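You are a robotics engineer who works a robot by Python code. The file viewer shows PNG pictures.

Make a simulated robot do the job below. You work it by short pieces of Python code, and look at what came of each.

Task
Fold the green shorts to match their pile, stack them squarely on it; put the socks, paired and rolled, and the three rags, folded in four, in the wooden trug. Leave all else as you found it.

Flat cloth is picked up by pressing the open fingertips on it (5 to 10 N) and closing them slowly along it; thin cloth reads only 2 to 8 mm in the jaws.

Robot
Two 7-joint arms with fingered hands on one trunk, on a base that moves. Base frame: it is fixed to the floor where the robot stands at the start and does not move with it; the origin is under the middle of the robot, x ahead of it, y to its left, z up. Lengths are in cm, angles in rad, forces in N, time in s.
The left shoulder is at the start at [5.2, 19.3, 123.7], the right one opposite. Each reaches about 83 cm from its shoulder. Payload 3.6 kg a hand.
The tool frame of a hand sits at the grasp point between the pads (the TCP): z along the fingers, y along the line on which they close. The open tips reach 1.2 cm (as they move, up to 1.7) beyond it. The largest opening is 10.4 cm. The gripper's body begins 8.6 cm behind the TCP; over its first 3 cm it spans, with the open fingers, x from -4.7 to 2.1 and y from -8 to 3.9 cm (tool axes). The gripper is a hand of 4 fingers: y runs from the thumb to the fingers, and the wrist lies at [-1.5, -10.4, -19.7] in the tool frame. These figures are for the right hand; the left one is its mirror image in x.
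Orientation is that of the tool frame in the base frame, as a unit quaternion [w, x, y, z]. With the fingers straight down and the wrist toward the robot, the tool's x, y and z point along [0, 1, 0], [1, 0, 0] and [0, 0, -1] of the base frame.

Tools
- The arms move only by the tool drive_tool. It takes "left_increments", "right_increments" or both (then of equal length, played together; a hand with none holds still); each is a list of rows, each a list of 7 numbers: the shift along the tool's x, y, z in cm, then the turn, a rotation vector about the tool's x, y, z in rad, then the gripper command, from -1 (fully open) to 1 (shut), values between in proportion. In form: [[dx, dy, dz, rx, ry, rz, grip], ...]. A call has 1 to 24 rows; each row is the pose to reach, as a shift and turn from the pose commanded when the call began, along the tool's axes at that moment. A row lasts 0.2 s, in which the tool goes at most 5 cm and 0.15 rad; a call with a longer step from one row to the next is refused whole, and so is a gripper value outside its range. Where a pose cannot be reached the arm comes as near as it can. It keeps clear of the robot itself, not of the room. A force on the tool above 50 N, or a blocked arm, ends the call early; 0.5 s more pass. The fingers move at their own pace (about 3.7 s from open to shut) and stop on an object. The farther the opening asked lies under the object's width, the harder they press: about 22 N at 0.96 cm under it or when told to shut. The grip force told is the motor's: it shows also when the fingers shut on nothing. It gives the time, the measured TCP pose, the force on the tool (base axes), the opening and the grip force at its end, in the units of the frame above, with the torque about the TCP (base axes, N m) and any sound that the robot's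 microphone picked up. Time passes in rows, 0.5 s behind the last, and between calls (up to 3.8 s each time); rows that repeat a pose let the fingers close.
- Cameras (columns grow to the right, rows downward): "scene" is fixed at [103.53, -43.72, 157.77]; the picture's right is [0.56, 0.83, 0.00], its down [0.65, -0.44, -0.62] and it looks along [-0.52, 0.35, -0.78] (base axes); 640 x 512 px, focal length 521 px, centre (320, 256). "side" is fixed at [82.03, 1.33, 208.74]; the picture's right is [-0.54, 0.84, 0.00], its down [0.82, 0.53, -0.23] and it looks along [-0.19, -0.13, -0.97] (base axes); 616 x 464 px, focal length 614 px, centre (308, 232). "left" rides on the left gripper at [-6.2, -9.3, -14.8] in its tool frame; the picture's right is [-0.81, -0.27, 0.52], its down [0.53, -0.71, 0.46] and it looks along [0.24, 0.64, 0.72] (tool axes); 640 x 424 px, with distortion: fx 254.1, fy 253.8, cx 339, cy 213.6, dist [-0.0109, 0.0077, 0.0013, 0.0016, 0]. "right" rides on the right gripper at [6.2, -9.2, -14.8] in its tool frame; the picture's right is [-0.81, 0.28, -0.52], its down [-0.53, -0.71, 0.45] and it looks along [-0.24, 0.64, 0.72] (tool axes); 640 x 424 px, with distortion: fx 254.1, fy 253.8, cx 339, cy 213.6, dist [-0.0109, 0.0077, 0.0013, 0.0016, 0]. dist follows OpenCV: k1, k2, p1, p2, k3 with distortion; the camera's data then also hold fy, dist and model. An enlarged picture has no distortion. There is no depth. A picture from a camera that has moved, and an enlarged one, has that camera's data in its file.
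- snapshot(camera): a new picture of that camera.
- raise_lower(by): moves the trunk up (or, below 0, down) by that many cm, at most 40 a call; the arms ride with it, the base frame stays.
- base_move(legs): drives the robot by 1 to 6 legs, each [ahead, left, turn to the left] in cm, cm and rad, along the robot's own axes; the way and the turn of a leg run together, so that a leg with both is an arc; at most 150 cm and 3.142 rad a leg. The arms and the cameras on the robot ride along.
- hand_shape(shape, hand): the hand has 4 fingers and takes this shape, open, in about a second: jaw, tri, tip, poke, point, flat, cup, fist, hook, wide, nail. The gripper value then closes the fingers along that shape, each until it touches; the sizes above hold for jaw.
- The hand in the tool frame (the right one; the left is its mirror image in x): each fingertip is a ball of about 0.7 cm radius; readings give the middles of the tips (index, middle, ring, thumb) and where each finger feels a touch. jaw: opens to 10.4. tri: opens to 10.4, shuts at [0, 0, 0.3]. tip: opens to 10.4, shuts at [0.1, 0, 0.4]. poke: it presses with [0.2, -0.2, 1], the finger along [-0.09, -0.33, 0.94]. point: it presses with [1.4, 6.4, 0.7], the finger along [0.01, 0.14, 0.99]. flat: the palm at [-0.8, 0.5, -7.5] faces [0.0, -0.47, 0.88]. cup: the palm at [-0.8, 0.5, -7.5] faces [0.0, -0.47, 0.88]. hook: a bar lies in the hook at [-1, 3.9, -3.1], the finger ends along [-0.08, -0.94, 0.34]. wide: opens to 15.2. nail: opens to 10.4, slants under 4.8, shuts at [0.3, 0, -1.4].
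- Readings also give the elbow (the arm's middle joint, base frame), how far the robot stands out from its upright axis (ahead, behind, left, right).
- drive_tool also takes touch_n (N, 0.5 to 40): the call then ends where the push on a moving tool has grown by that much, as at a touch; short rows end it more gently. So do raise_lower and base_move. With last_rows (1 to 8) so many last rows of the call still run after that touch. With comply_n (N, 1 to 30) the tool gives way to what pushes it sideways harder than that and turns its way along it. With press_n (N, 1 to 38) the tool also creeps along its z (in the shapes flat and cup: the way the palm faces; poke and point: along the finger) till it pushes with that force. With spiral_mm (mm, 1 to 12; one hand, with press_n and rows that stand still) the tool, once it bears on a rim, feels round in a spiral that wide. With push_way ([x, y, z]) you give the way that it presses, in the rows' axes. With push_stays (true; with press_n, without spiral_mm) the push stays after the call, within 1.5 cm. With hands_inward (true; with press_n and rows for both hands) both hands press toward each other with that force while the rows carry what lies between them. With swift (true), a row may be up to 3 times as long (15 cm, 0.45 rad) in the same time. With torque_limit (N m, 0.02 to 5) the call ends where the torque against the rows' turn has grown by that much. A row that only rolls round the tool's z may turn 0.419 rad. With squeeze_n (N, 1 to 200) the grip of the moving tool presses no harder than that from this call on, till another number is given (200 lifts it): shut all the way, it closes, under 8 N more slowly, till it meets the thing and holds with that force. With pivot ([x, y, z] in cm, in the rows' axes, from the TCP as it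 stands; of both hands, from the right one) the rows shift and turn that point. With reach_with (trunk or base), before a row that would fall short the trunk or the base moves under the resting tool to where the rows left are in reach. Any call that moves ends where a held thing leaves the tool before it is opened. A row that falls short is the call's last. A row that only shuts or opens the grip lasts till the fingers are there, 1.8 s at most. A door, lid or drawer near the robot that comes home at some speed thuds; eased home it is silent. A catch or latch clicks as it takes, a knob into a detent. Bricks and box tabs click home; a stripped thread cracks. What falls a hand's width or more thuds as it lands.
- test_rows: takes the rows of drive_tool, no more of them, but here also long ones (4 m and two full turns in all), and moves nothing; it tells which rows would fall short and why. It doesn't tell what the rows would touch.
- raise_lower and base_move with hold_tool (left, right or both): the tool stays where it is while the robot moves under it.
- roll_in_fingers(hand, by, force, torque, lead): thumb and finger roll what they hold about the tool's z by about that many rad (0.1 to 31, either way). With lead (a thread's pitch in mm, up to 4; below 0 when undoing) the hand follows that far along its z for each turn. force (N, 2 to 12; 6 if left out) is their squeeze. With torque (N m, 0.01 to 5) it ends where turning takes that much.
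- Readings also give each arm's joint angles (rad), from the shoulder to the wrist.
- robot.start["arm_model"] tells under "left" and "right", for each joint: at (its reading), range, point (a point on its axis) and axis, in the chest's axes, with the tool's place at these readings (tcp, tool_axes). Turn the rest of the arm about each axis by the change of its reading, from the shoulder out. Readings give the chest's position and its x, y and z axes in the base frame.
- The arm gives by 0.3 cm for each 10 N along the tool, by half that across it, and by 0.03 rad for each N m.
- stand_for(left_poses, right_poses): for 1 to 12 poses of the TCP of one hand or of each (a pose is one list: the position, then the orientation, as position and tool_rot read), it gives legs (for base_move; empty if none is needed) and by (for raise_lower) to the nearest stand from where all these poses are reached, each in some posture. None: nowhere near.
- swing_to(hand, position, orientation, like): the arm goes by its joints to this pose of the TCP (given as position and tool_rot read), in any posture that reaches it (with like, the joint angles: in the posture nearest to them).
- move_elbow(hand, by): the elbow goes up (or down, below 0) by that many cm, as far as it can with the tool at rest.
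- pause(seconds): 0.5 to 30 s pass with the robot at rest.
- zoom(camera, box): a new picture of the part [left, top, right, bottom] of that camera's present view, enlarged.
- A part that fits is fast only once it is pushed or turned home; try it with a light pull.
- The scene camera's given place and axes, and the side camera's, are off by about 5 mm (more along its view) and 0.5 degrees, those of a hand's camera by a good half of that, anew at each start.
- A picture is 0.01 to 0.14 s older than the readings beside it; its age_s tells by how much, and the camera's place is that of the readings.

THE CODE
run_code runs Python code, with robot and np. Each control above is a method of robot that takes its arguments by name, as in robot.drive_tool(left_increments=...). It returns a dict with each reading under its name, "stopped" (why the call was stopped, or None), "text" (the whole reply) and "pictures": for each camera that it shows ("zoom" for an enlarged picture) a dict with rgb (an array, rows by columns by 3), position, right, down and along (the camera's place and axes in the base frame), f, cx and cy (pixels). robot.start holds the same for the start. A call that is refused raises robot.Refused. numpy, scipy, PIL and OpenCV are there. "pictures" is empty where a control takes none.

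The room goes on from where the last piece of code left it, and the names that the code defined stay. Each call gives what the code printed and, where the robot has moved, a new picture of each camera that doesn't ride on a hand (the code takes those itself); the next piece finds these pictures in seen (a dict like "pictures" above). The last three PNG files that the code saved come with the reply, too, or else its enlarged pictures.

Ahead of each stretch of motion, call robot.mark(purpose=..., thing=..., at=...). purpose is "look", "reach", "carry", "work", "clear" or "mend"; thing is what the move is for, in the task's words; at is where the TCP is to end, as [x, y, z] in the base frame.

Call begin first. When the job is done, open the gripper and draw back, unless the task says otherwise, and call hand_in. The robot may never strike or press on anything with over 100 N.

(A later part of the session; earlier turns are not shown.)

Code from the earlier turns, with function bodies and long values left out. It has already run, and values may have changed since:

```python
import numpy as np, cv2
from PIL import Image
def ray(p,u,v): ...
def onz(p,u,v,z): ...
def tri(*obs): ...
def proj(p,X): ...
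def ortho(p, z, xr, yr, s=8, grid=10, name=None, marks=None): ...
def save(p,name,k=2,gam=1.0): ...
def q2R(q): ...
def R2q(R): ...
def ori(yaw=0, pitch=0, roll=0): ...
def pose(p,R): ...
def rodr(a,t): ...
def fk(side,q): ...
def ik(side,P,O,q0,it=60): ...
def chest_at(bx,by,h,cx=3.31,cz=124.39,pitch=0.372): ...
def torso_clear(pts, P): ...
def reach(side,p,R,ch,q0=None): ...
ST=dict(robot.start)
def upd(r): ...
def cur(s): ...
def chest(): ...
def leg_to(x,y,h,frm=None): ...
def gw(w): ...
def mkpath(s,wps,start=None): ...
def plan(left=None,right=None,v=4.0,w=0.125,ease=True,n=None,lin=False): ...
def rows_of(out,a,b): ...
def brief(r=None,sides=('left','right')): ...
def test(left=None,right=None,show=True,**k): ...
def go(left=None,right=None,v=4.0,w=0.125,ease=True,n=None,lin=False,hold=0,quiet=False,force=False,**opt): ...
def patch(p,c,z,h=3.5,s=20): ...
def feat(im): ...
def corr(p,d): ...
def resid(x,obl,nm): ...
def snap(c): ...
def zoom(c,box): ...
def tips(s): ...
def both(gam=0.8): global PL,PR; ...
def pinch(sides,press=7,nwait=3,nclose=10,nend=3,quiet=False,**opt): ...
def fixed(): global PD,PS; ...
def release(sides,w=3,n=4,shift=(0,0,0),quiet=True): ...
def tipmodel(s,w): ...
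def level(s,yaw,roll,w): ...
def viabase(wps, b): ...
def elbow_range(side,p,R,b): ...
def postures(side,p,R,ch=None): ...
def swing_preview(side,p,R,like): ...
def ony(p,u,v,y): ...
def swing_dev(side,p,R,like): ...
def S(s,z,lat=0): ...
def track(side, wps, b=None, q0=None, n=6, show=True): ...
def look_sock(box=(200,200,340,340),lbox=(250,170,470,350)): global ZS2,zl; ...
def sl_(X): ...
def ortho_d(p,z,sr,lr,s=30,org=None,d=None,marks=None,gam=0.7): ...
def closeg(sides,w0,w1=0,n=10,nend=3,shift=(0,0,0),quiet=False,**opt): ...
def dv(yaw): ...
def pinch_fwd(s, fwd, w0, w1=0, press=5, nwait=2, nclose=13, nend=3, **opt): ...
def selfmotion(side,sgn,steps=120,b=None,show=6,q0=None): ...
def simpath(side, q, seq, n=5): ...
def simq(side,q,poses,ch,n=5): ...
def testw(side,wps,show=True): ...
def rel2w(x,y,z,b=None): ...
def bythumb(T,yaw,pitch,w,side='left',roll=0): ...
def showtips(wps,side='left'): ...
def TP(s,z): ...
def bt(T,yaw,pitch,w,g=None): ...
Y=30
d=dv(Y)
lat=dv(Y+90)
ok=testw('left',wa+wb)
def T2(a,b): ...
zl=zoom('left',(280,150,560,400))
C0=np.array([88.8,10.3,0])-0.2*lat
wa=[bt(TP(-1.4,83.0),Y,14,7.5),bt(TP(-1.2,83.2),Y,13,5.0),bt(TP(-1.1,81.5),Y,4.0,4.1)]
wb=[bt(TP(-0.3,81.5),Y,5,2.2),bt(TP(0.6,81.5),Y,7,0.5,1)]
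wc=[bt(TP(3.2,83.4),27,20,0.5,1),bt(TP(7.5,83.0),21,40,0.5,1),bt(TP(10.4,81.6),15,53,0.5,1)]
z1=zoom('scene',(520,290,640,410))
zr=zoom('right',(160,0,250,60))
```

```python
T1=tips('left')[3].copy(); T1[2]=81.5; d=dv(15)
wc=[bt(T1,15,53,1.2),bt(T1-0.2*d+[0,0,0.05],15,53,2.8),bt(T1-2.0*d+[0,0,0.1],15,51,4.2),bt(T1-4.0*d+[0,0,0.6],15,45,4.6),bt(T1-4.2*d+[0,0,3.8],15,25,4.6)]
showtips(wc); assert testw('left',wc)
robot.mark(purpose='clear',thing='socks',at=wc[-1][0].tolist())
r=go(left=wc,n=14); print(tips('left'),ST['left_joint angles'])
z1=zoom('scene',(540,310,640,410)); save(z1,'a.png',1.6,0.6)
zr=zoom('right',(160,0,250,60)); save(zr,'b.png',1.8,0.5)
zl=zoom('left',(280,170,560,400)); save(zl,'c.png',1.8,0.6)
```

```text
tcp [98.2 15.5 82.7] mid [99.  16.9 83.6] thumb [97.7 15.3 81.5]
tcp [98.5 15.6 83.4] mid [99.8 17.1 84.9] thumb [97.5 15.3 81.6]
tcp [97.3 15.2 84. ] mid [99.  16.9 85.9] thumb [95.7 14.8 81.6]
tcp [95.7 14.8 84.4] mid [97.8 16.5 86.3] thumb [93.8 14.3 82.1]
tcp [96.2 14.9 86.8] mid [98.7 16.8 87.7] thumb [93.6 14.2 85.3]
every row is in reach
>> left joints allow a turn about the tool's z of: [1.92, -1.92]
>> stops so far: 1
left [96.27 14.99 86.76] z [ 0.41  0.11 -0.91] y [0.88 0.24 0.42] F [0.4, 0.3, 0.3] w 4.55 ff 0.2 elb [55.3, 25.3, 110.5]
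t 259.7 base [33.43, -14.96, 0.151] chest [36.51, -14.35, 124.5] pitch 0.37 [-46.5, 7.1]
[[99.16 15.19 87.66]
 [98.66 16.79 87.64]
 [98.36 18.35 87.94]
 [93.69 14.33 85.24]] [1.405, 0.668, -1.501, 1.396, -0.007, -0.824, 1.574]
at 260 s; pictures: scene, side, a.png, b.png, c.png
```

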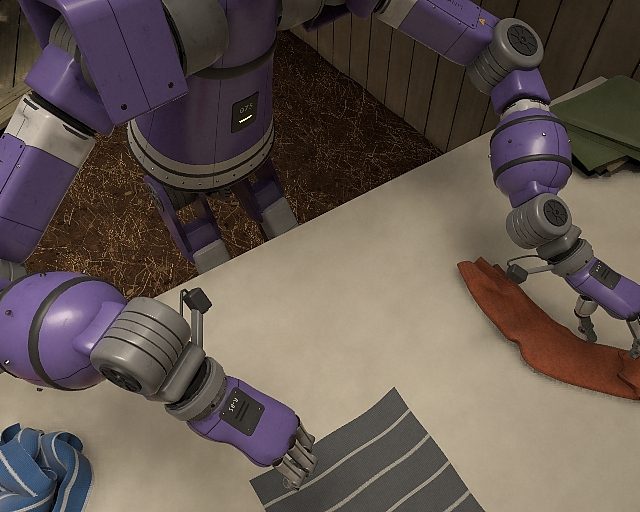

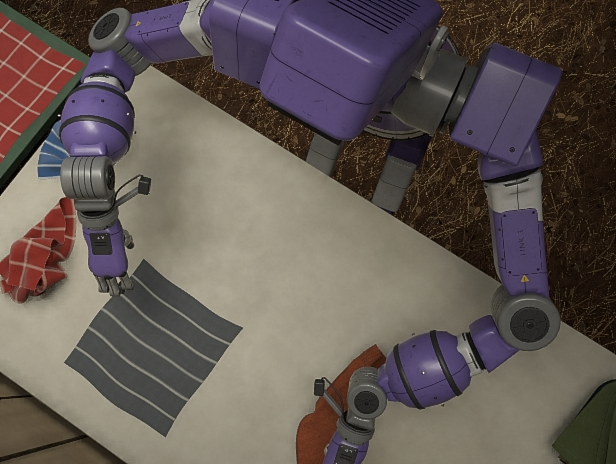

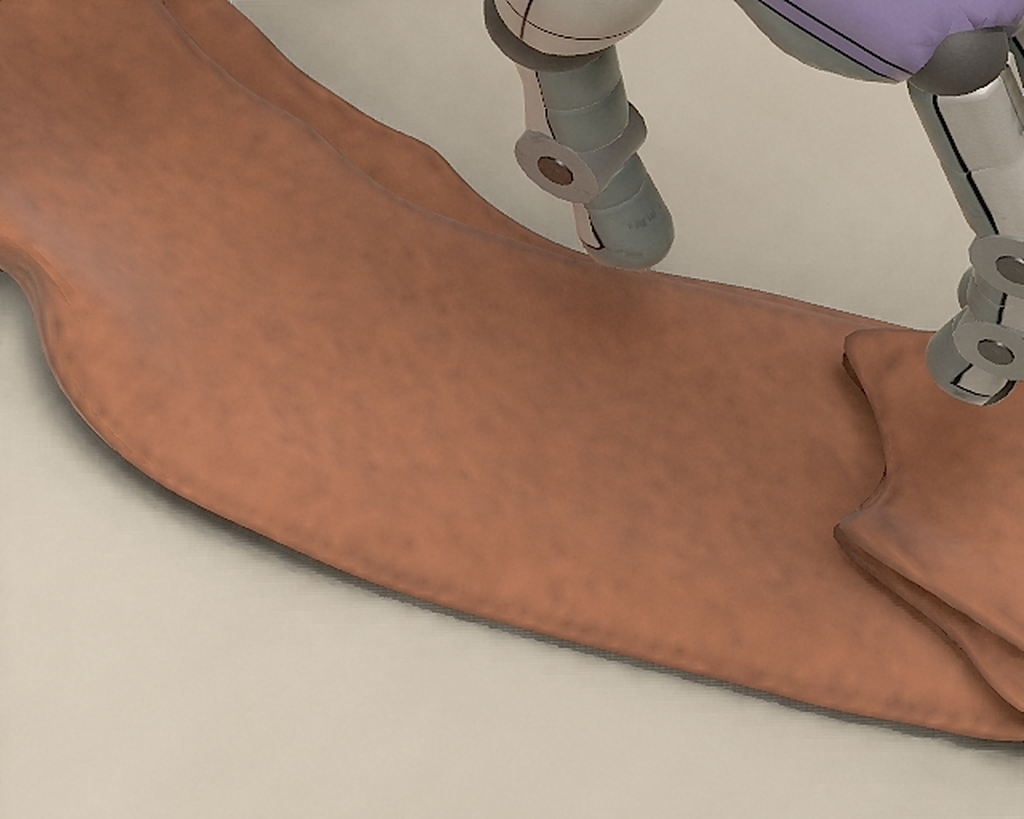

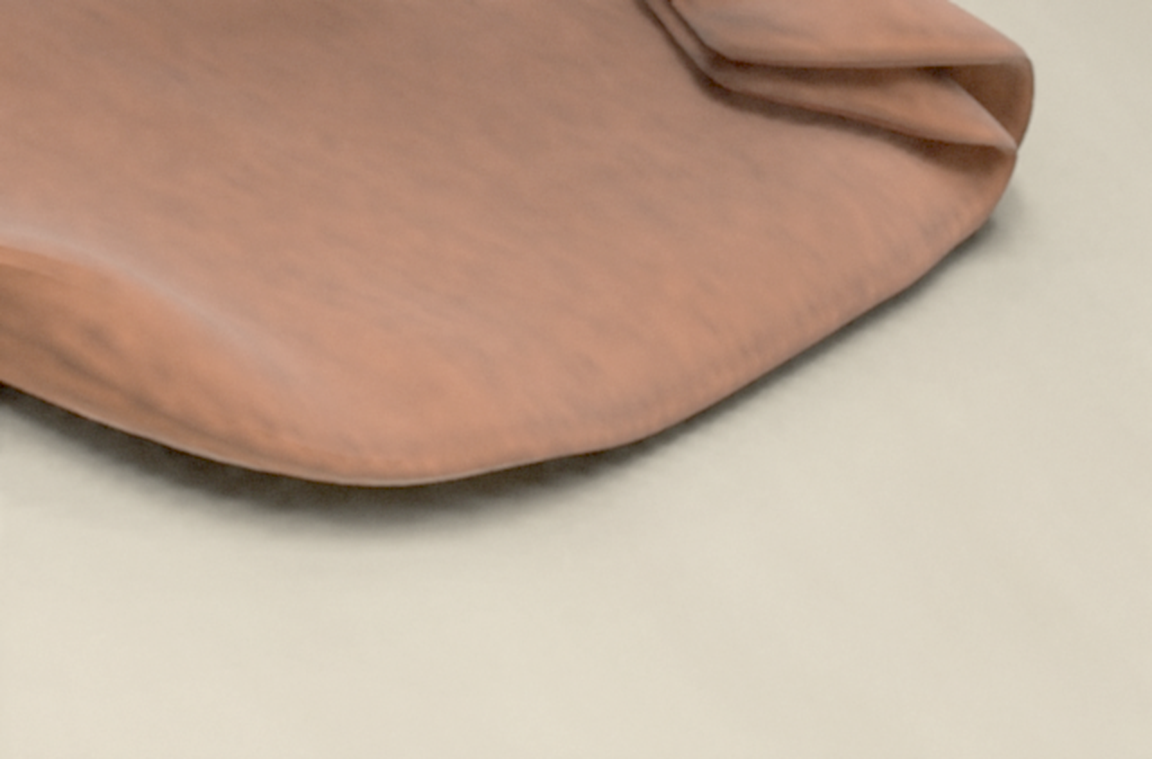

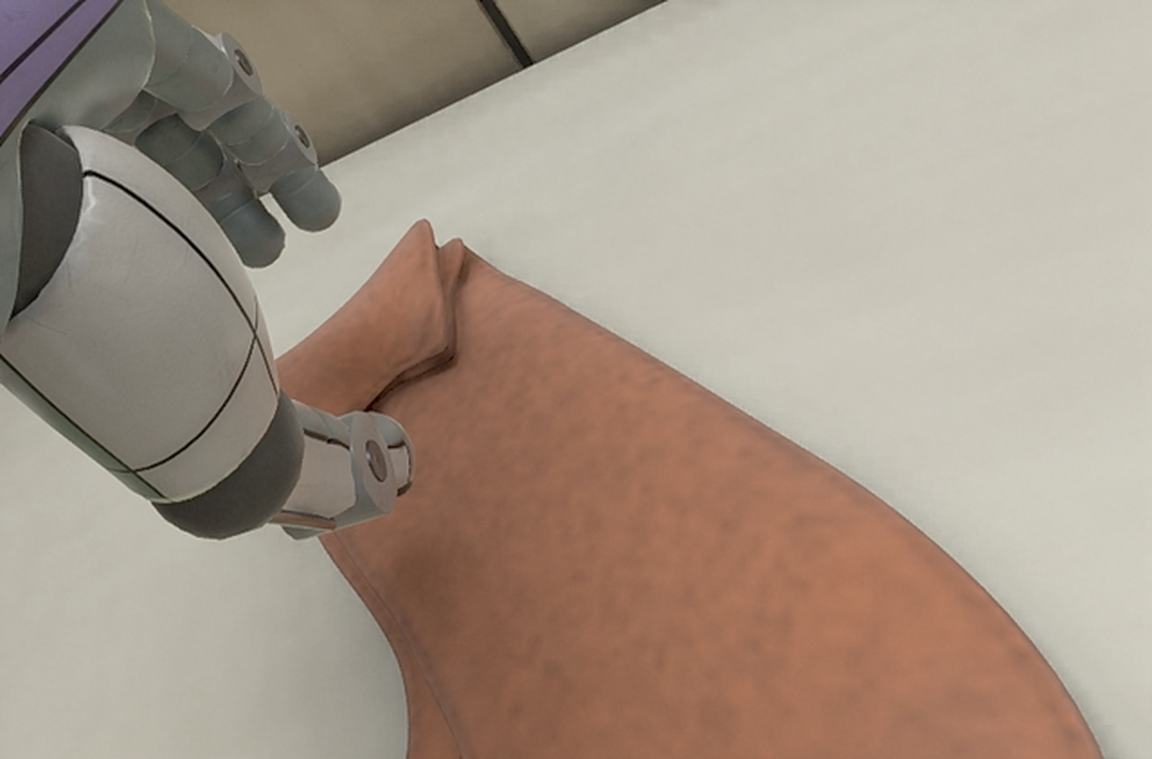

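```python
zr=zoom('right',(170,0,260,60)); 
print('Bfar',tri((zl,425/1.8,222/1.8),(zoom('right',(160,0,250,60)),1030/1.8,65/1.8)))
for z in (80.6,81.2,81.8): print(z,[onz(zl,u/1.8,v/1.8,z).round(1)[:2].tolist() for u,v in [(425,222),(460,240),(350,305),(283,357),(452,358),(375,408)]],[onz(z1,u/1.6,v/1.6,z).round(1)[:2].tolist() for u,v in [(837,533),(885,470),(846,345)]])
fixed()
im1=ortho(PS,80.8,(64,110),(-2,26),s=18,grid=2); im2=ortho(snap('left'),81.0,(64,110),(-2,26),s=18,grid=2); Image.fromarray(np.hstack([im1,im2])).save('c.png')
```

```text
Bfar (array([104.82,  15.96,  82.12]), [0.11, 0.11])
80.6 [[106.8, 17.0], [105.1, 15.5], [104.0, 19.8], [102.6, 22.4], [100.1, 15.5], [99.1, 18.1]] [[99.7, 15.9], [99.4, 17.9], [97.2, 19.5]]
81.2 [[106.0, 16.6], [104.3, 15.1], [103.2, 19.2], [101.9, 21.8], [99.5, 15.2], [98.6, 17.6]] [[99.7, 15.5], [99.4, 17.4], [97.3, 19.1]]
81.8 [[105.1, 16.1], [103.5, 14.7], [102.4, 18.7], [101.2, 21.1], [98.9, 14.8], [98.0, 17.1]] [[99.8, 15.0], [99.4, 16.9], [97.3, 18.6]]
at 260 s; pictures: c.png
```

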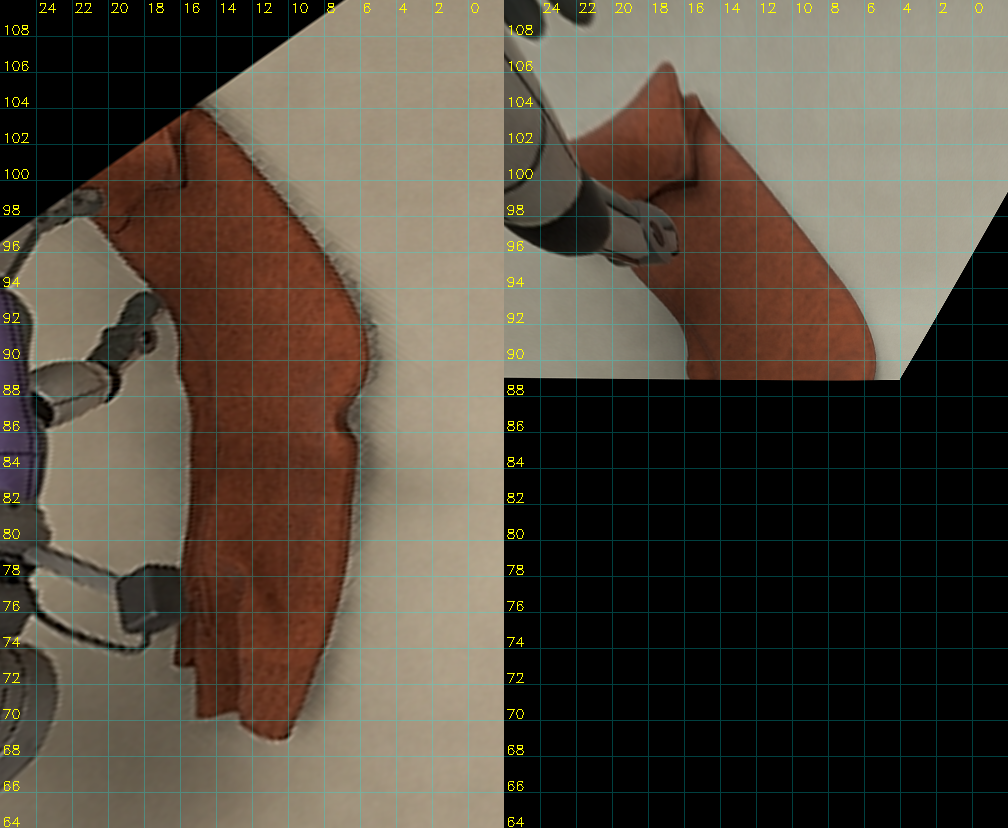

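```python
Y=39; d=dv(Y); lat=dv(Y+90); C0=np.array([102.6,18.8,0])-0.5*lat
p,R=cur('left')
wa=[bt(TP(-2.9,84.2),33,6,4.0),bt(TP(-2.5,81.35),Y,-4.5,3.6)]
wb=[bt(TP(-2.5,81.35),Y,-4.5,0.5,1)]
wc=[bt(TP(-3.6,83.6),Y-2,14,0.5,1),bt(TP(-6.3,83.8),Y-6,36,0.5,1),bt(TP(-9.6,82.1)+0.4*lat,Y-11,52,0.5,1)]
showtips(wa+wb+wc)
later=[bt((96,15,81.5),25,-5,3),bt((88,11,82.5),15,52,1),bt((90,11,81.5),15,-5,3),bt((79,11,83),0,52,1),bt((83,11,81.5),0,-5,3),bt((72,12,83),-6,52,1)]
for B in [(33.4,-5,-0.15),(34.5,-3,-0.1),(33,-2,-0.25),(35,-6,-0.1)]:
    print(B,end=' '); testw('left',viabase([(p,R)]+wa+wb+wc+later,B)); print('   right',end=' '); testw('right',viabase([cur('right')],B))
z1=zoom('scene',(445,245,525,315)); save(z1,'a.png',1.6,0.6)
```

```text
tcp [102.9  18.1  84.7] mid [104.7  20.5  84.6] thumb [100.7  16.6  84.2]
tcp [103.   18.4  81.4] mid [104.2  20.9  80.8] thumb [101.   16.8  81.4]
tcp [101.8  17.5  81.6] mid [101.6  18.8  81.1] thumb [101.2  17.   81.3]
tcp [100.8  16.7  84.1] mid [100.8  18.1  83.9] thumb [100.3  16.3  83.7]
tcp [98.6 14.8 84.6] mid [98.6 16.2 84.7] thumb [98.2 14.6 83.9]
tcp [95.5 12.9 83.1] mid [95.7 14.2 83.4] thumb [95.3 12.8 82.3]
(33.4, -5, -0.15) every row is in reach
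   right every row is in reach
(34.5, -3, -0.1) every row is in reach
   right every row is in reach
(33, -2, -0.25) every row is in reach
   right every row is in reach
(35, -6, -0.1) every row is in reach
   right every row is in reach
at 260 s; pictures: scene, side, a.png
```

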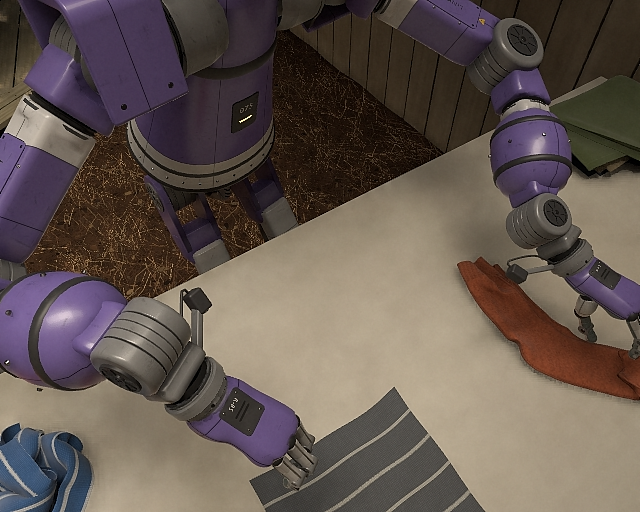

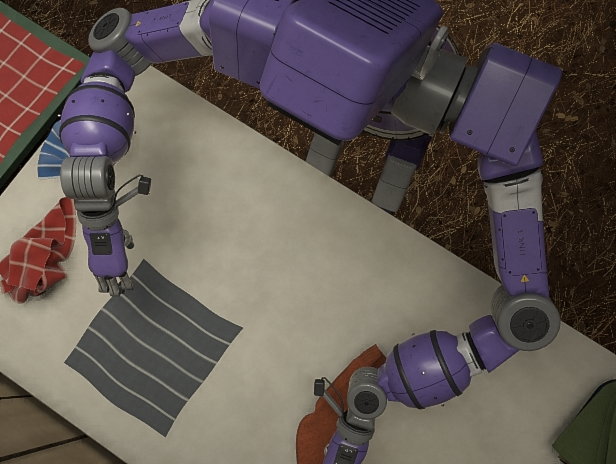

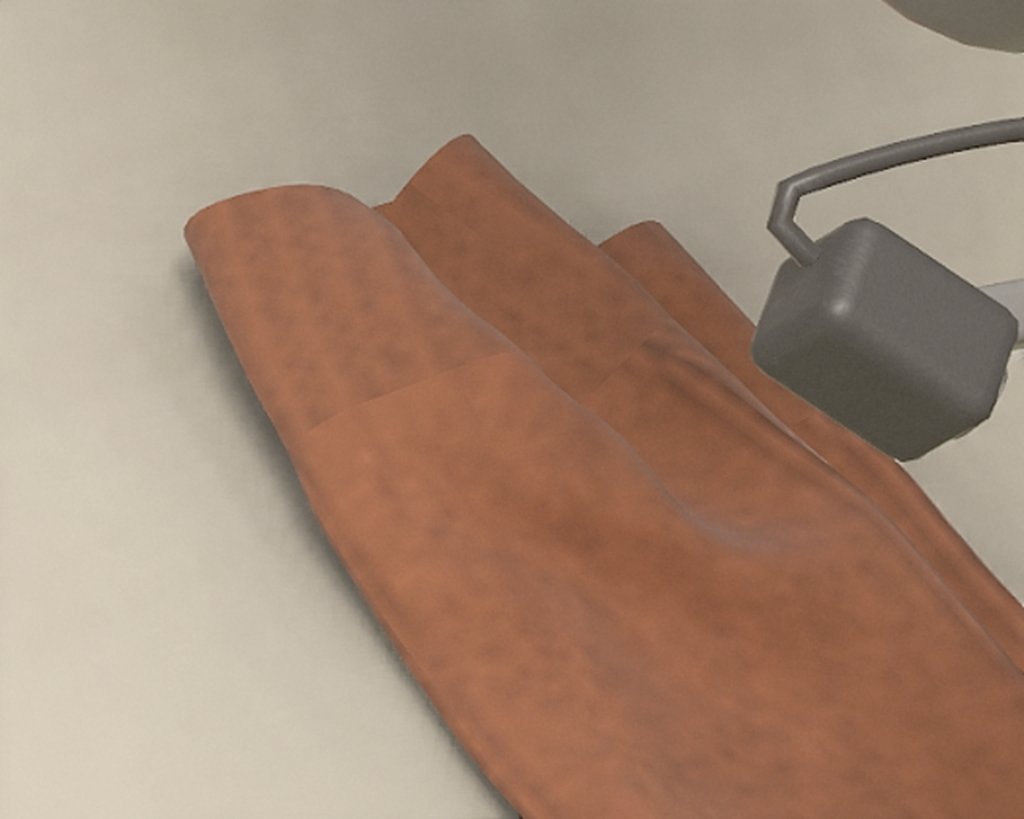

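```python
robot.mark(purpose='reach',thing='socks',at=wa[-1][0].tolist())
r=upd(robot.base_move(legs=[leg_to(33.4,-5,-0.15)],hold_tool='both')); brief(r)
assert testw('left',wa+wb+wc)
r=go(left=wa,v=2.5); print(tips('left'))
zr=zoom('right',(180,0,270,60)); save(zr,'c.png',1.8,0.5)
robot.mark(purpose='work',thing='socks',at=wb[-1][0].tolist())
r=go(left=wb,n=8,ease=False,lin=True,hold=3,squeeze_n=8); print(tips('left'))
zr=zoom('right',(180,0,270,60)); save(zr,'b.png',1.8,0.5)
zl=zoom('left',(280,170,500,350)); save(zl,'a.png',1.8,0.6)
```

```text
>> stops so far: 1
left [96.11 15.11 86.76] z [ 0.41  0.11 -0.91] y [0.87 0.24 0.42] F [0.8, 0.4, 0.4] w 4.55 ff 0.0 elb [61.9, 32.8, 111.1]
right [ 83.3  -37.2   95.31] z [ 0. -0. -1.] y [0.83 0.56 0.  ] F [0.3, 0.1, -0.1] w 5.89 ff 0.0 elb [48.0, -47.7, 106.4]
t 262.6 base [33.48, -5.43, -0.145] chest [36.37, -5.55, 124.54] pitch 0.369 [-46.5, 7.1]
every row is in reach
>> left joints allow a turn about the tool's z of: [0.873, -0.175]
>> stops so far: 1
left [102.96  18.37  81.53] z [-0.07 -0.05 -1.  ] y [ 0.77  0.63 -0.09] F [0.5, 1.1, 3.9] w 3.56 ff 0.1 elb [68.6, 20.7, 111.1]
t 264.3 base [33.48, -5.44, -0.145] chest [36.32, -5.58, 124.55] pitch 0.368 [-46.5, 7.1]
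[[105.29  19.37  80.89]
 [104.12  20.78  80.98]
 [103.32  22.07  81.19]
 [101.    16.84  81.45]]
>> left_mean force: [1.27, 1.15, 6.26]
>> right_mean force: [0.14, -0.09, -0.01]
>> left joints allow a turn about the tool's z of: [0.873, -0.349]
>> stops so far: 1
left [101.83  17.53  81.71] z [-0.06 -0.05 -1.  ] y [ 0.77  0.63 -0.07] F [0.1, 1.0, 6.5] w 0.0 ff 7.4 elb [68.1, 22.4, 111.2]
t 266.9 base [33.48, -5.44, -0.145] chest [36.29, -5.61, 124.57] pitch 0.368 [-46.5, 7.1]
[[102.6   17.27  81.16]
 [101.39  18.59  81.09]
 [100.21  19.68  81.73]
 [100.85  16.76  81.39]]
at 267 s; pictures: scene, side, c.png, b.png, a.png
```

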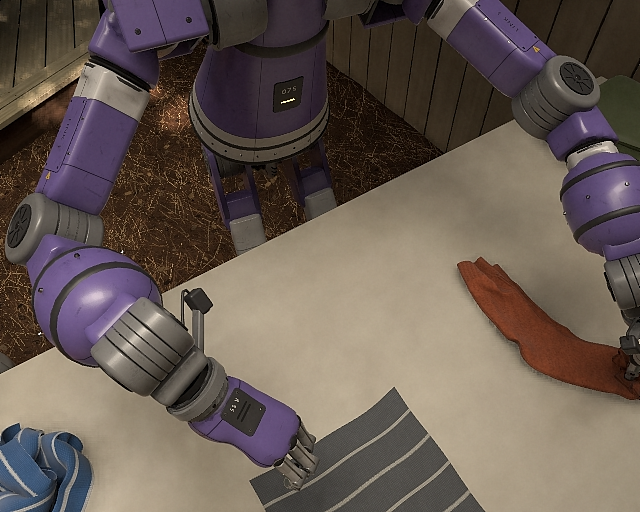

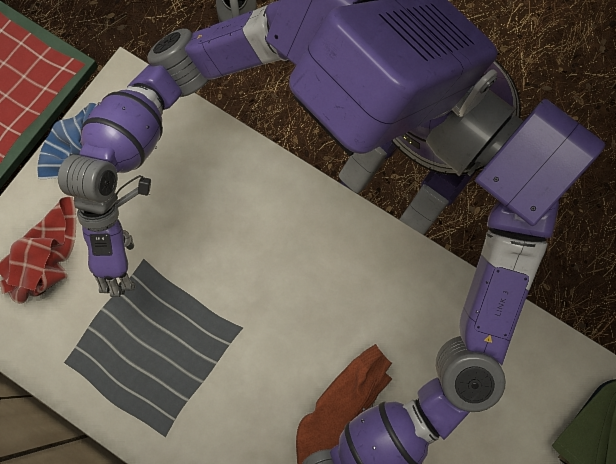

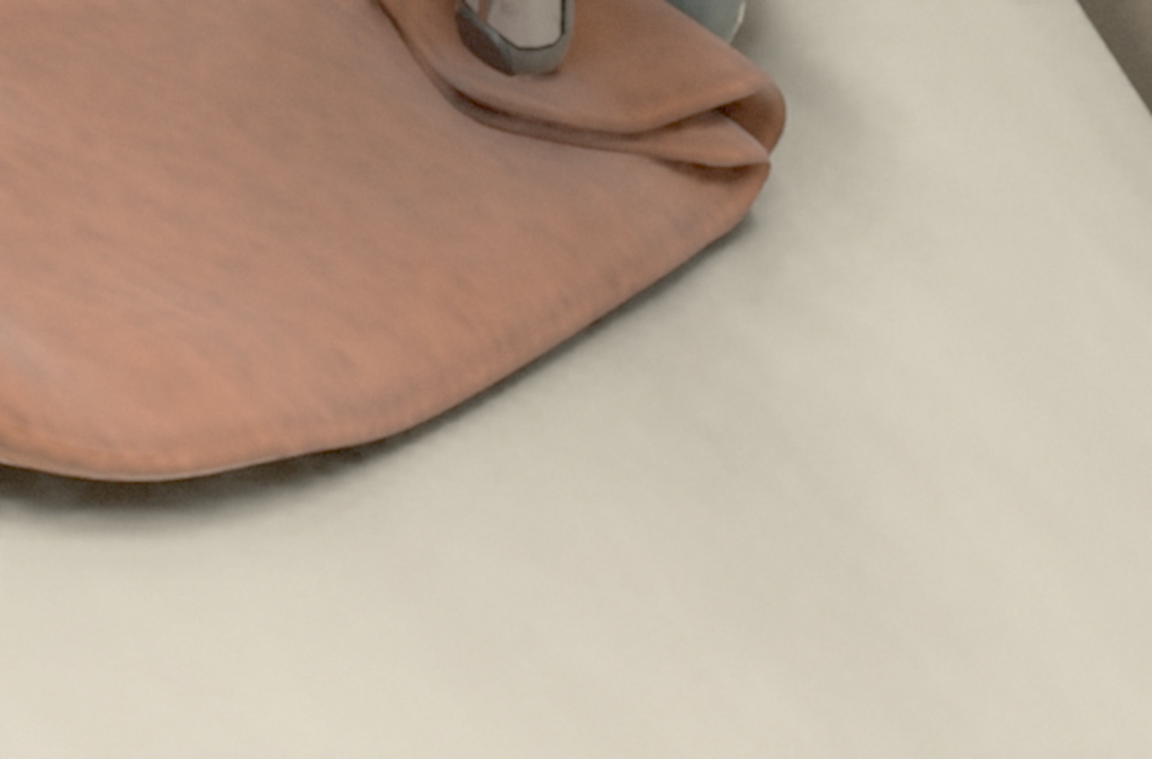

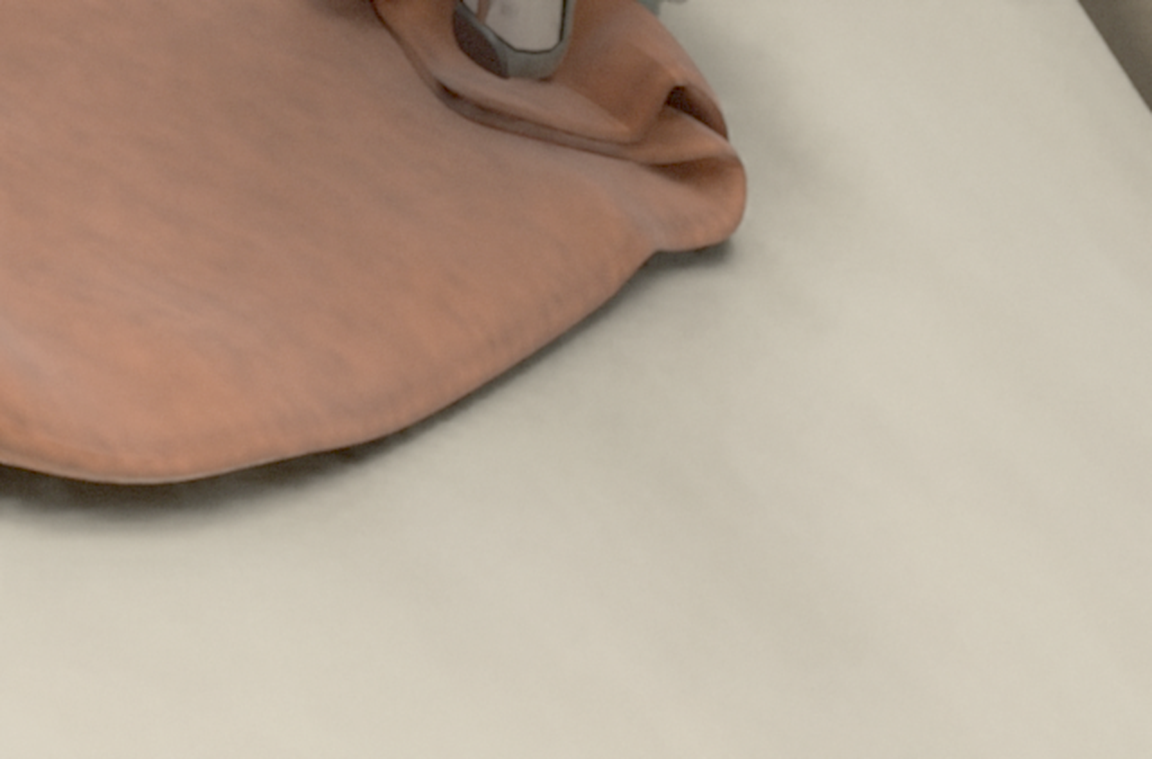

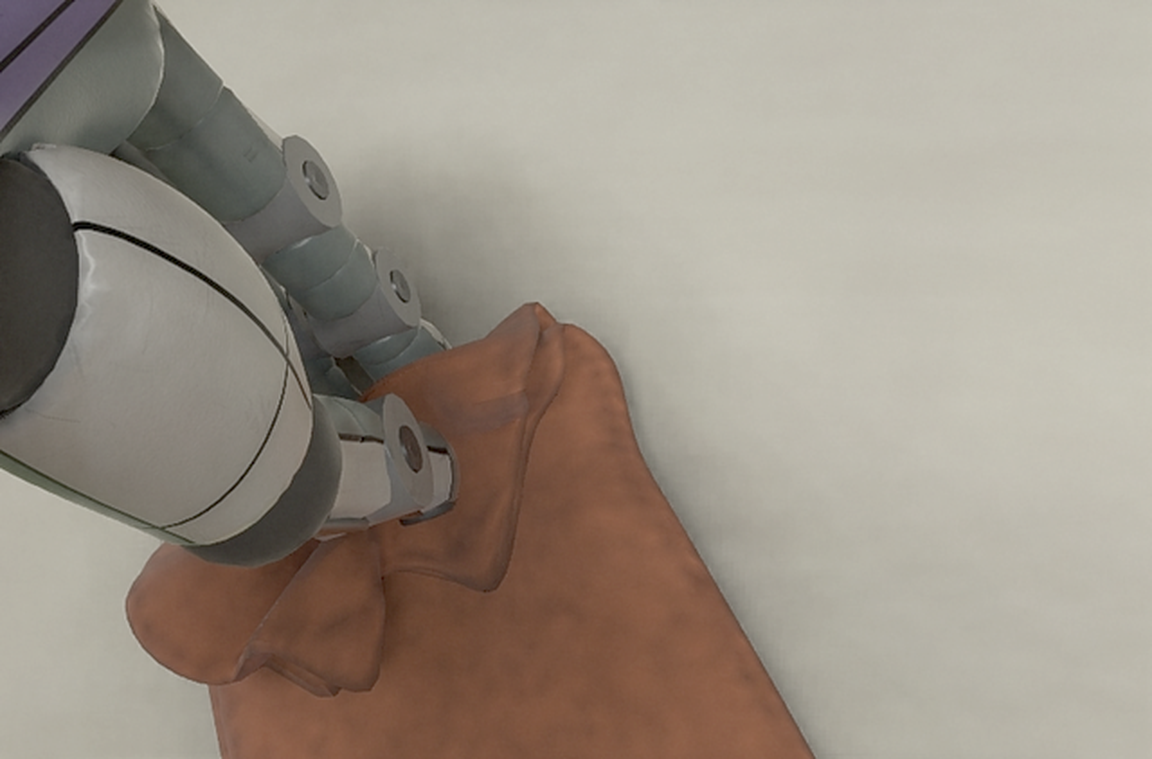

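```python
wc=[bt(TP(-3.0,84.0),Y-2,14,0.5,1),bt(TP(-5.3,83.9),Y-5,38,0.5,1),bt(TP(-7.3,82.4)+0.2*lat,Y-8,50,0.5,1),bt(TP(-9.4,82.1)+0.4*lat,Y-11,52,0.5,1)]
robot.mark(purpose='work',thing='socks',at=wc[-1][0].tolist())
r=go(left=wc,v=1.8); print(tips('left'))
zr=zoom('right',(160,0,250,60)); save(zr,'b.png',1.8,0.5)
zl=zoom('left',(280,170,500,350)); save(zl,'a.png',1.8,0.5)
z1=zoom('scene',(540,310,640,410)); save(z1,'c.png',1.6,0.6)
```

```text
>> left joints allow a turn about the tool's z of: [2.094, -2.094]
>> stops so far: 1
left [95.61 12.97 82.8 ] z [ 0.7   0.37 -0.61] y [0.54 0.29 0.79] F [0.9, 0.3, 1.0] w 0.0 ff 8.3 elb [63.7, 23.2, 104.7]
t 269.4 base [33.48, -5.44, -0.145] chest [36.38, -5.6, 124.5] pitch 0.37 [-46.5, 7.1]
[[96.55 12.69 82.85]
 [95.7  14.27 82.73]
 [94.37 15.36 82.89]
 [95.35 12.82 81.75]]
at 270 s; pictures: scene, side, b.png, a.png, c.png
```

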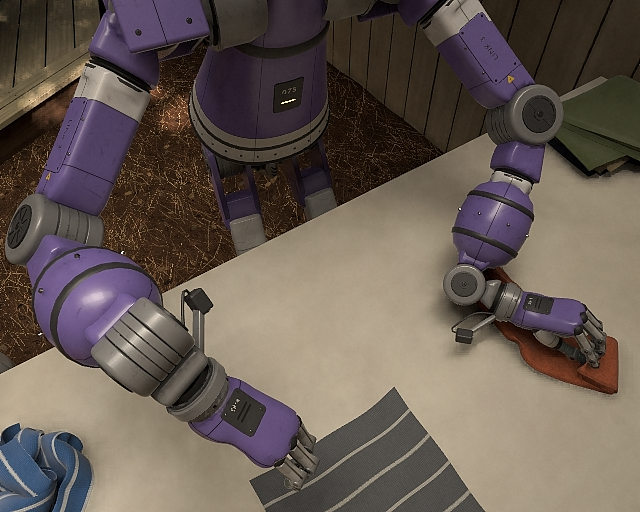

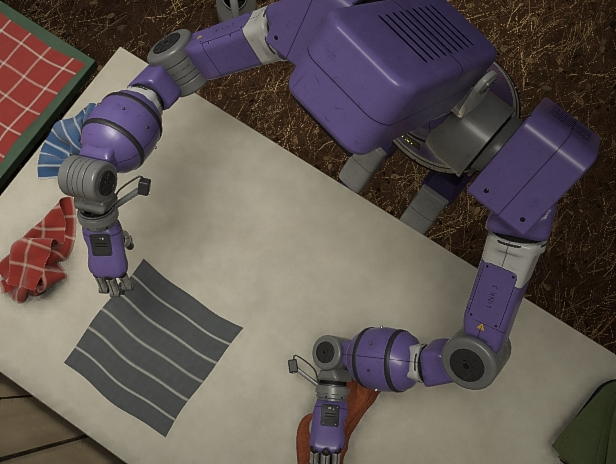

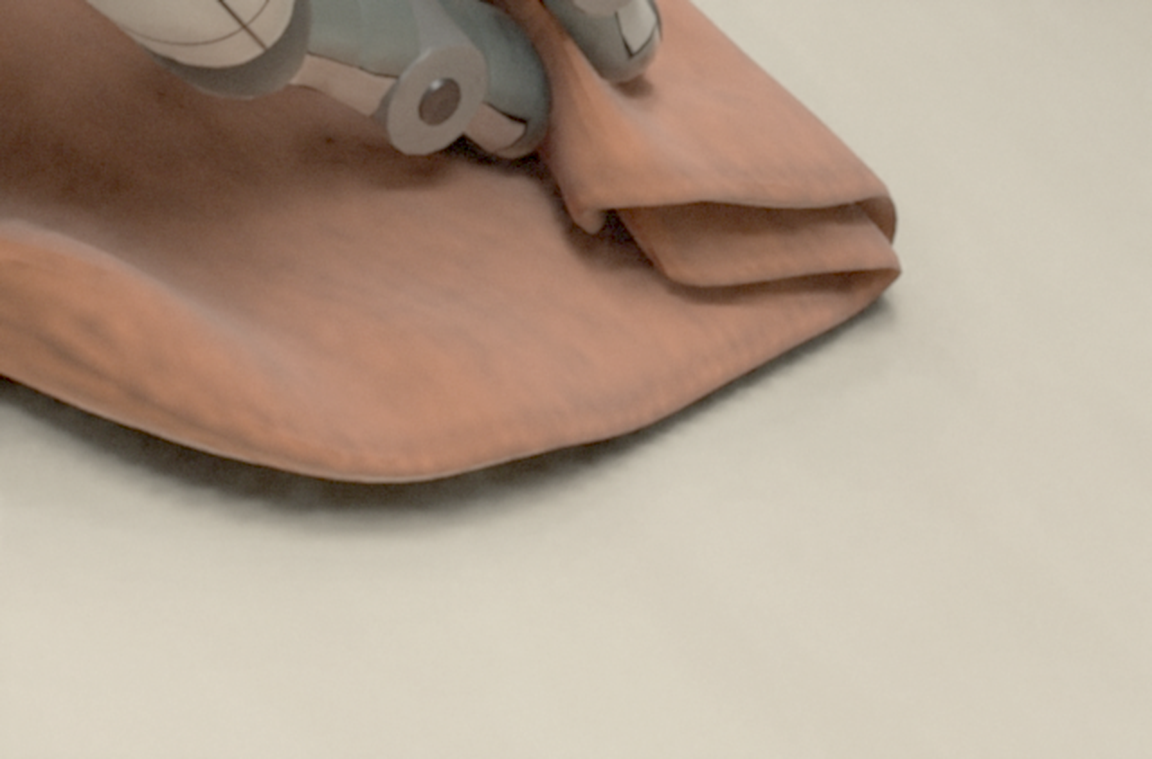

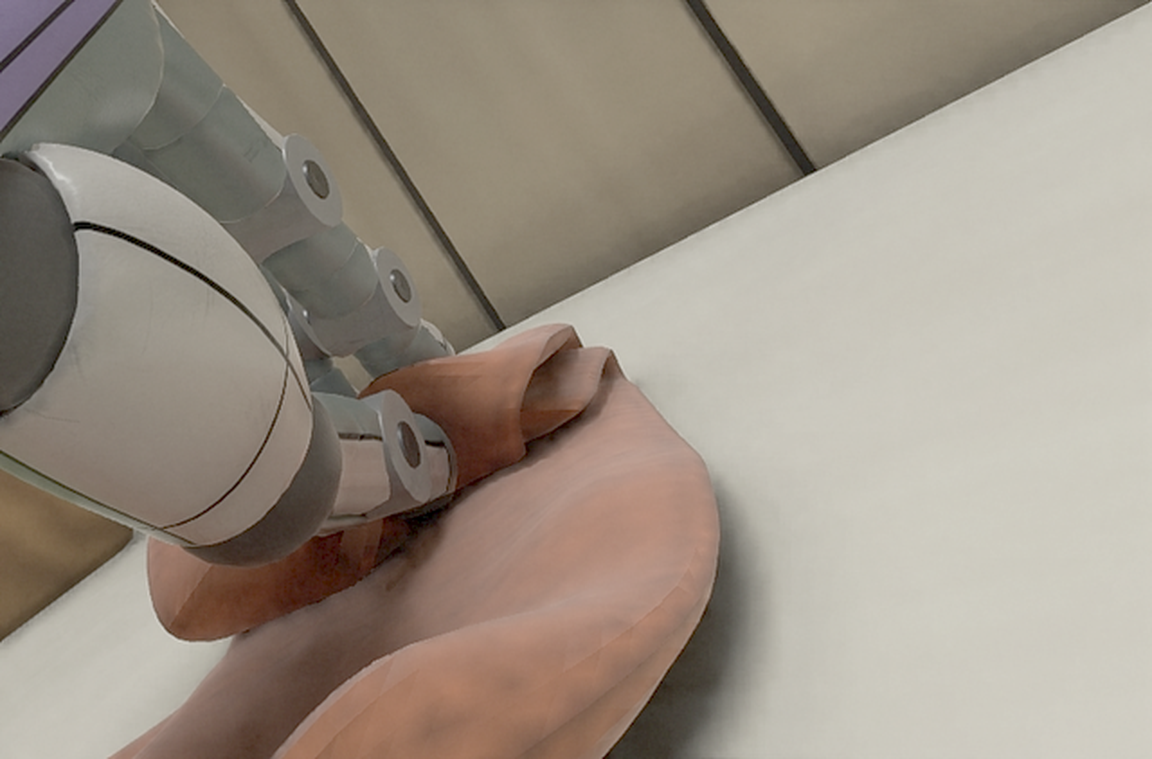

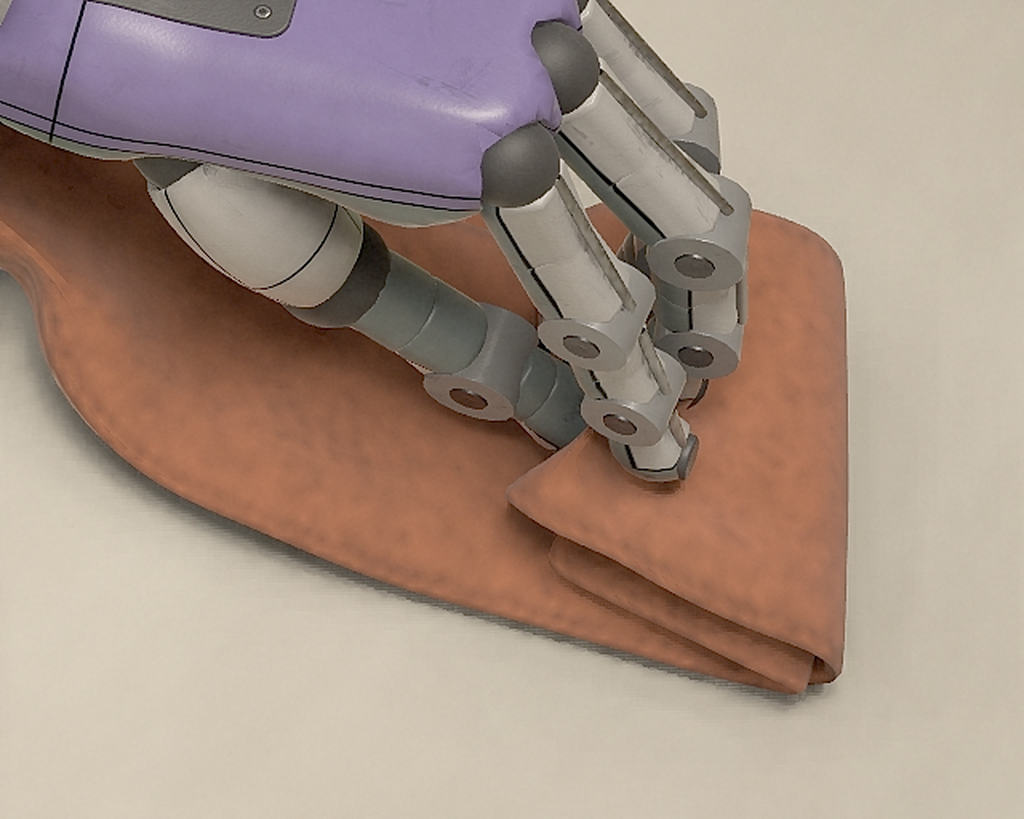

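```python
T1=tips('left')[3].copy(); T1[2]=81.6; Y=28; d=dv(Y)
wc=[bt(T1,Y,52,1.2),bt(T1-0.5*d,Y,52,2.5),bt(T1-2.3*d+[0,0,0.15],Y,50,3.6),bt(T1-3.0*d+[0,0,1.6],Y,40,3.8),bt(T1-1.5*d+[0,0,4.0],Y,20,3.8)]
showtips(wc); assert testw('left',wc)
robot.mark(purpose='clear',thing='socks',at=wc[-1][0].tolist())
r=go(left=wc,n=12); print(tips('left'),ST['left_joint angles'])
z1=zoom('scene',(540,310,640,410)); save(z1,'a.png',1.6,0.6)
zr=zoom('right',(160,0,250,60)); save(zr,'b.png',1.8,0.5)
zl=zoom('left',(280,170,560,400)); save(zl,'c.png',1.8,0.6)
```

```text
tcp [95.9 13.1 82.8] mid [96.4 14.6 83.7] thumb [95.4 12.8 81.6]
tcp [95.8 13.1 83.3] mid [96.7 14.8 84.7] thumb [94.9 12.6 81.6]
tcp [94.6 12.4 83.9] mid [95.8 14.3 85.6] thumb [93.3 11.7 81.8]
tcp [94.4 12.3 85.1] mid [95.9 14.4 86.5] thumb [92.7 11.4 83.2]
tcp [96.2 13.2 86.7] mid [97.9 15.5 87.3] thumb [94.  12.1 85.6]
every row is in reach
>> left joints allow a turn about the tool's z of: [1.396, -1.92]
>> stops so far: 1
left [96.15 13.24 86.71] z [ 0.3   0.16 -0.94] y [0.83 0.44 0.34] F [0.2, 0.1, 0.6] w 3.73 ff 0.2 elb [65.0, 29.1, 111.3]
t 272.4 base [33.48, -5.44, -0.145] chest [36.39, -5.6, 124.47] pitch 0.37 [-46.5, 7.1]
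[[98.74 13.88 87.24]
 [97.9  15.45 87.2 ]
 [97.14 16.79 87.61]
 [93.95 12.11 85.51]] [1.412, 0.749, -1.531, 1.6, 0.141, -1.381, 1.812]
at 272 s; pictures: scene, side, a.png, b.png, c.png
```

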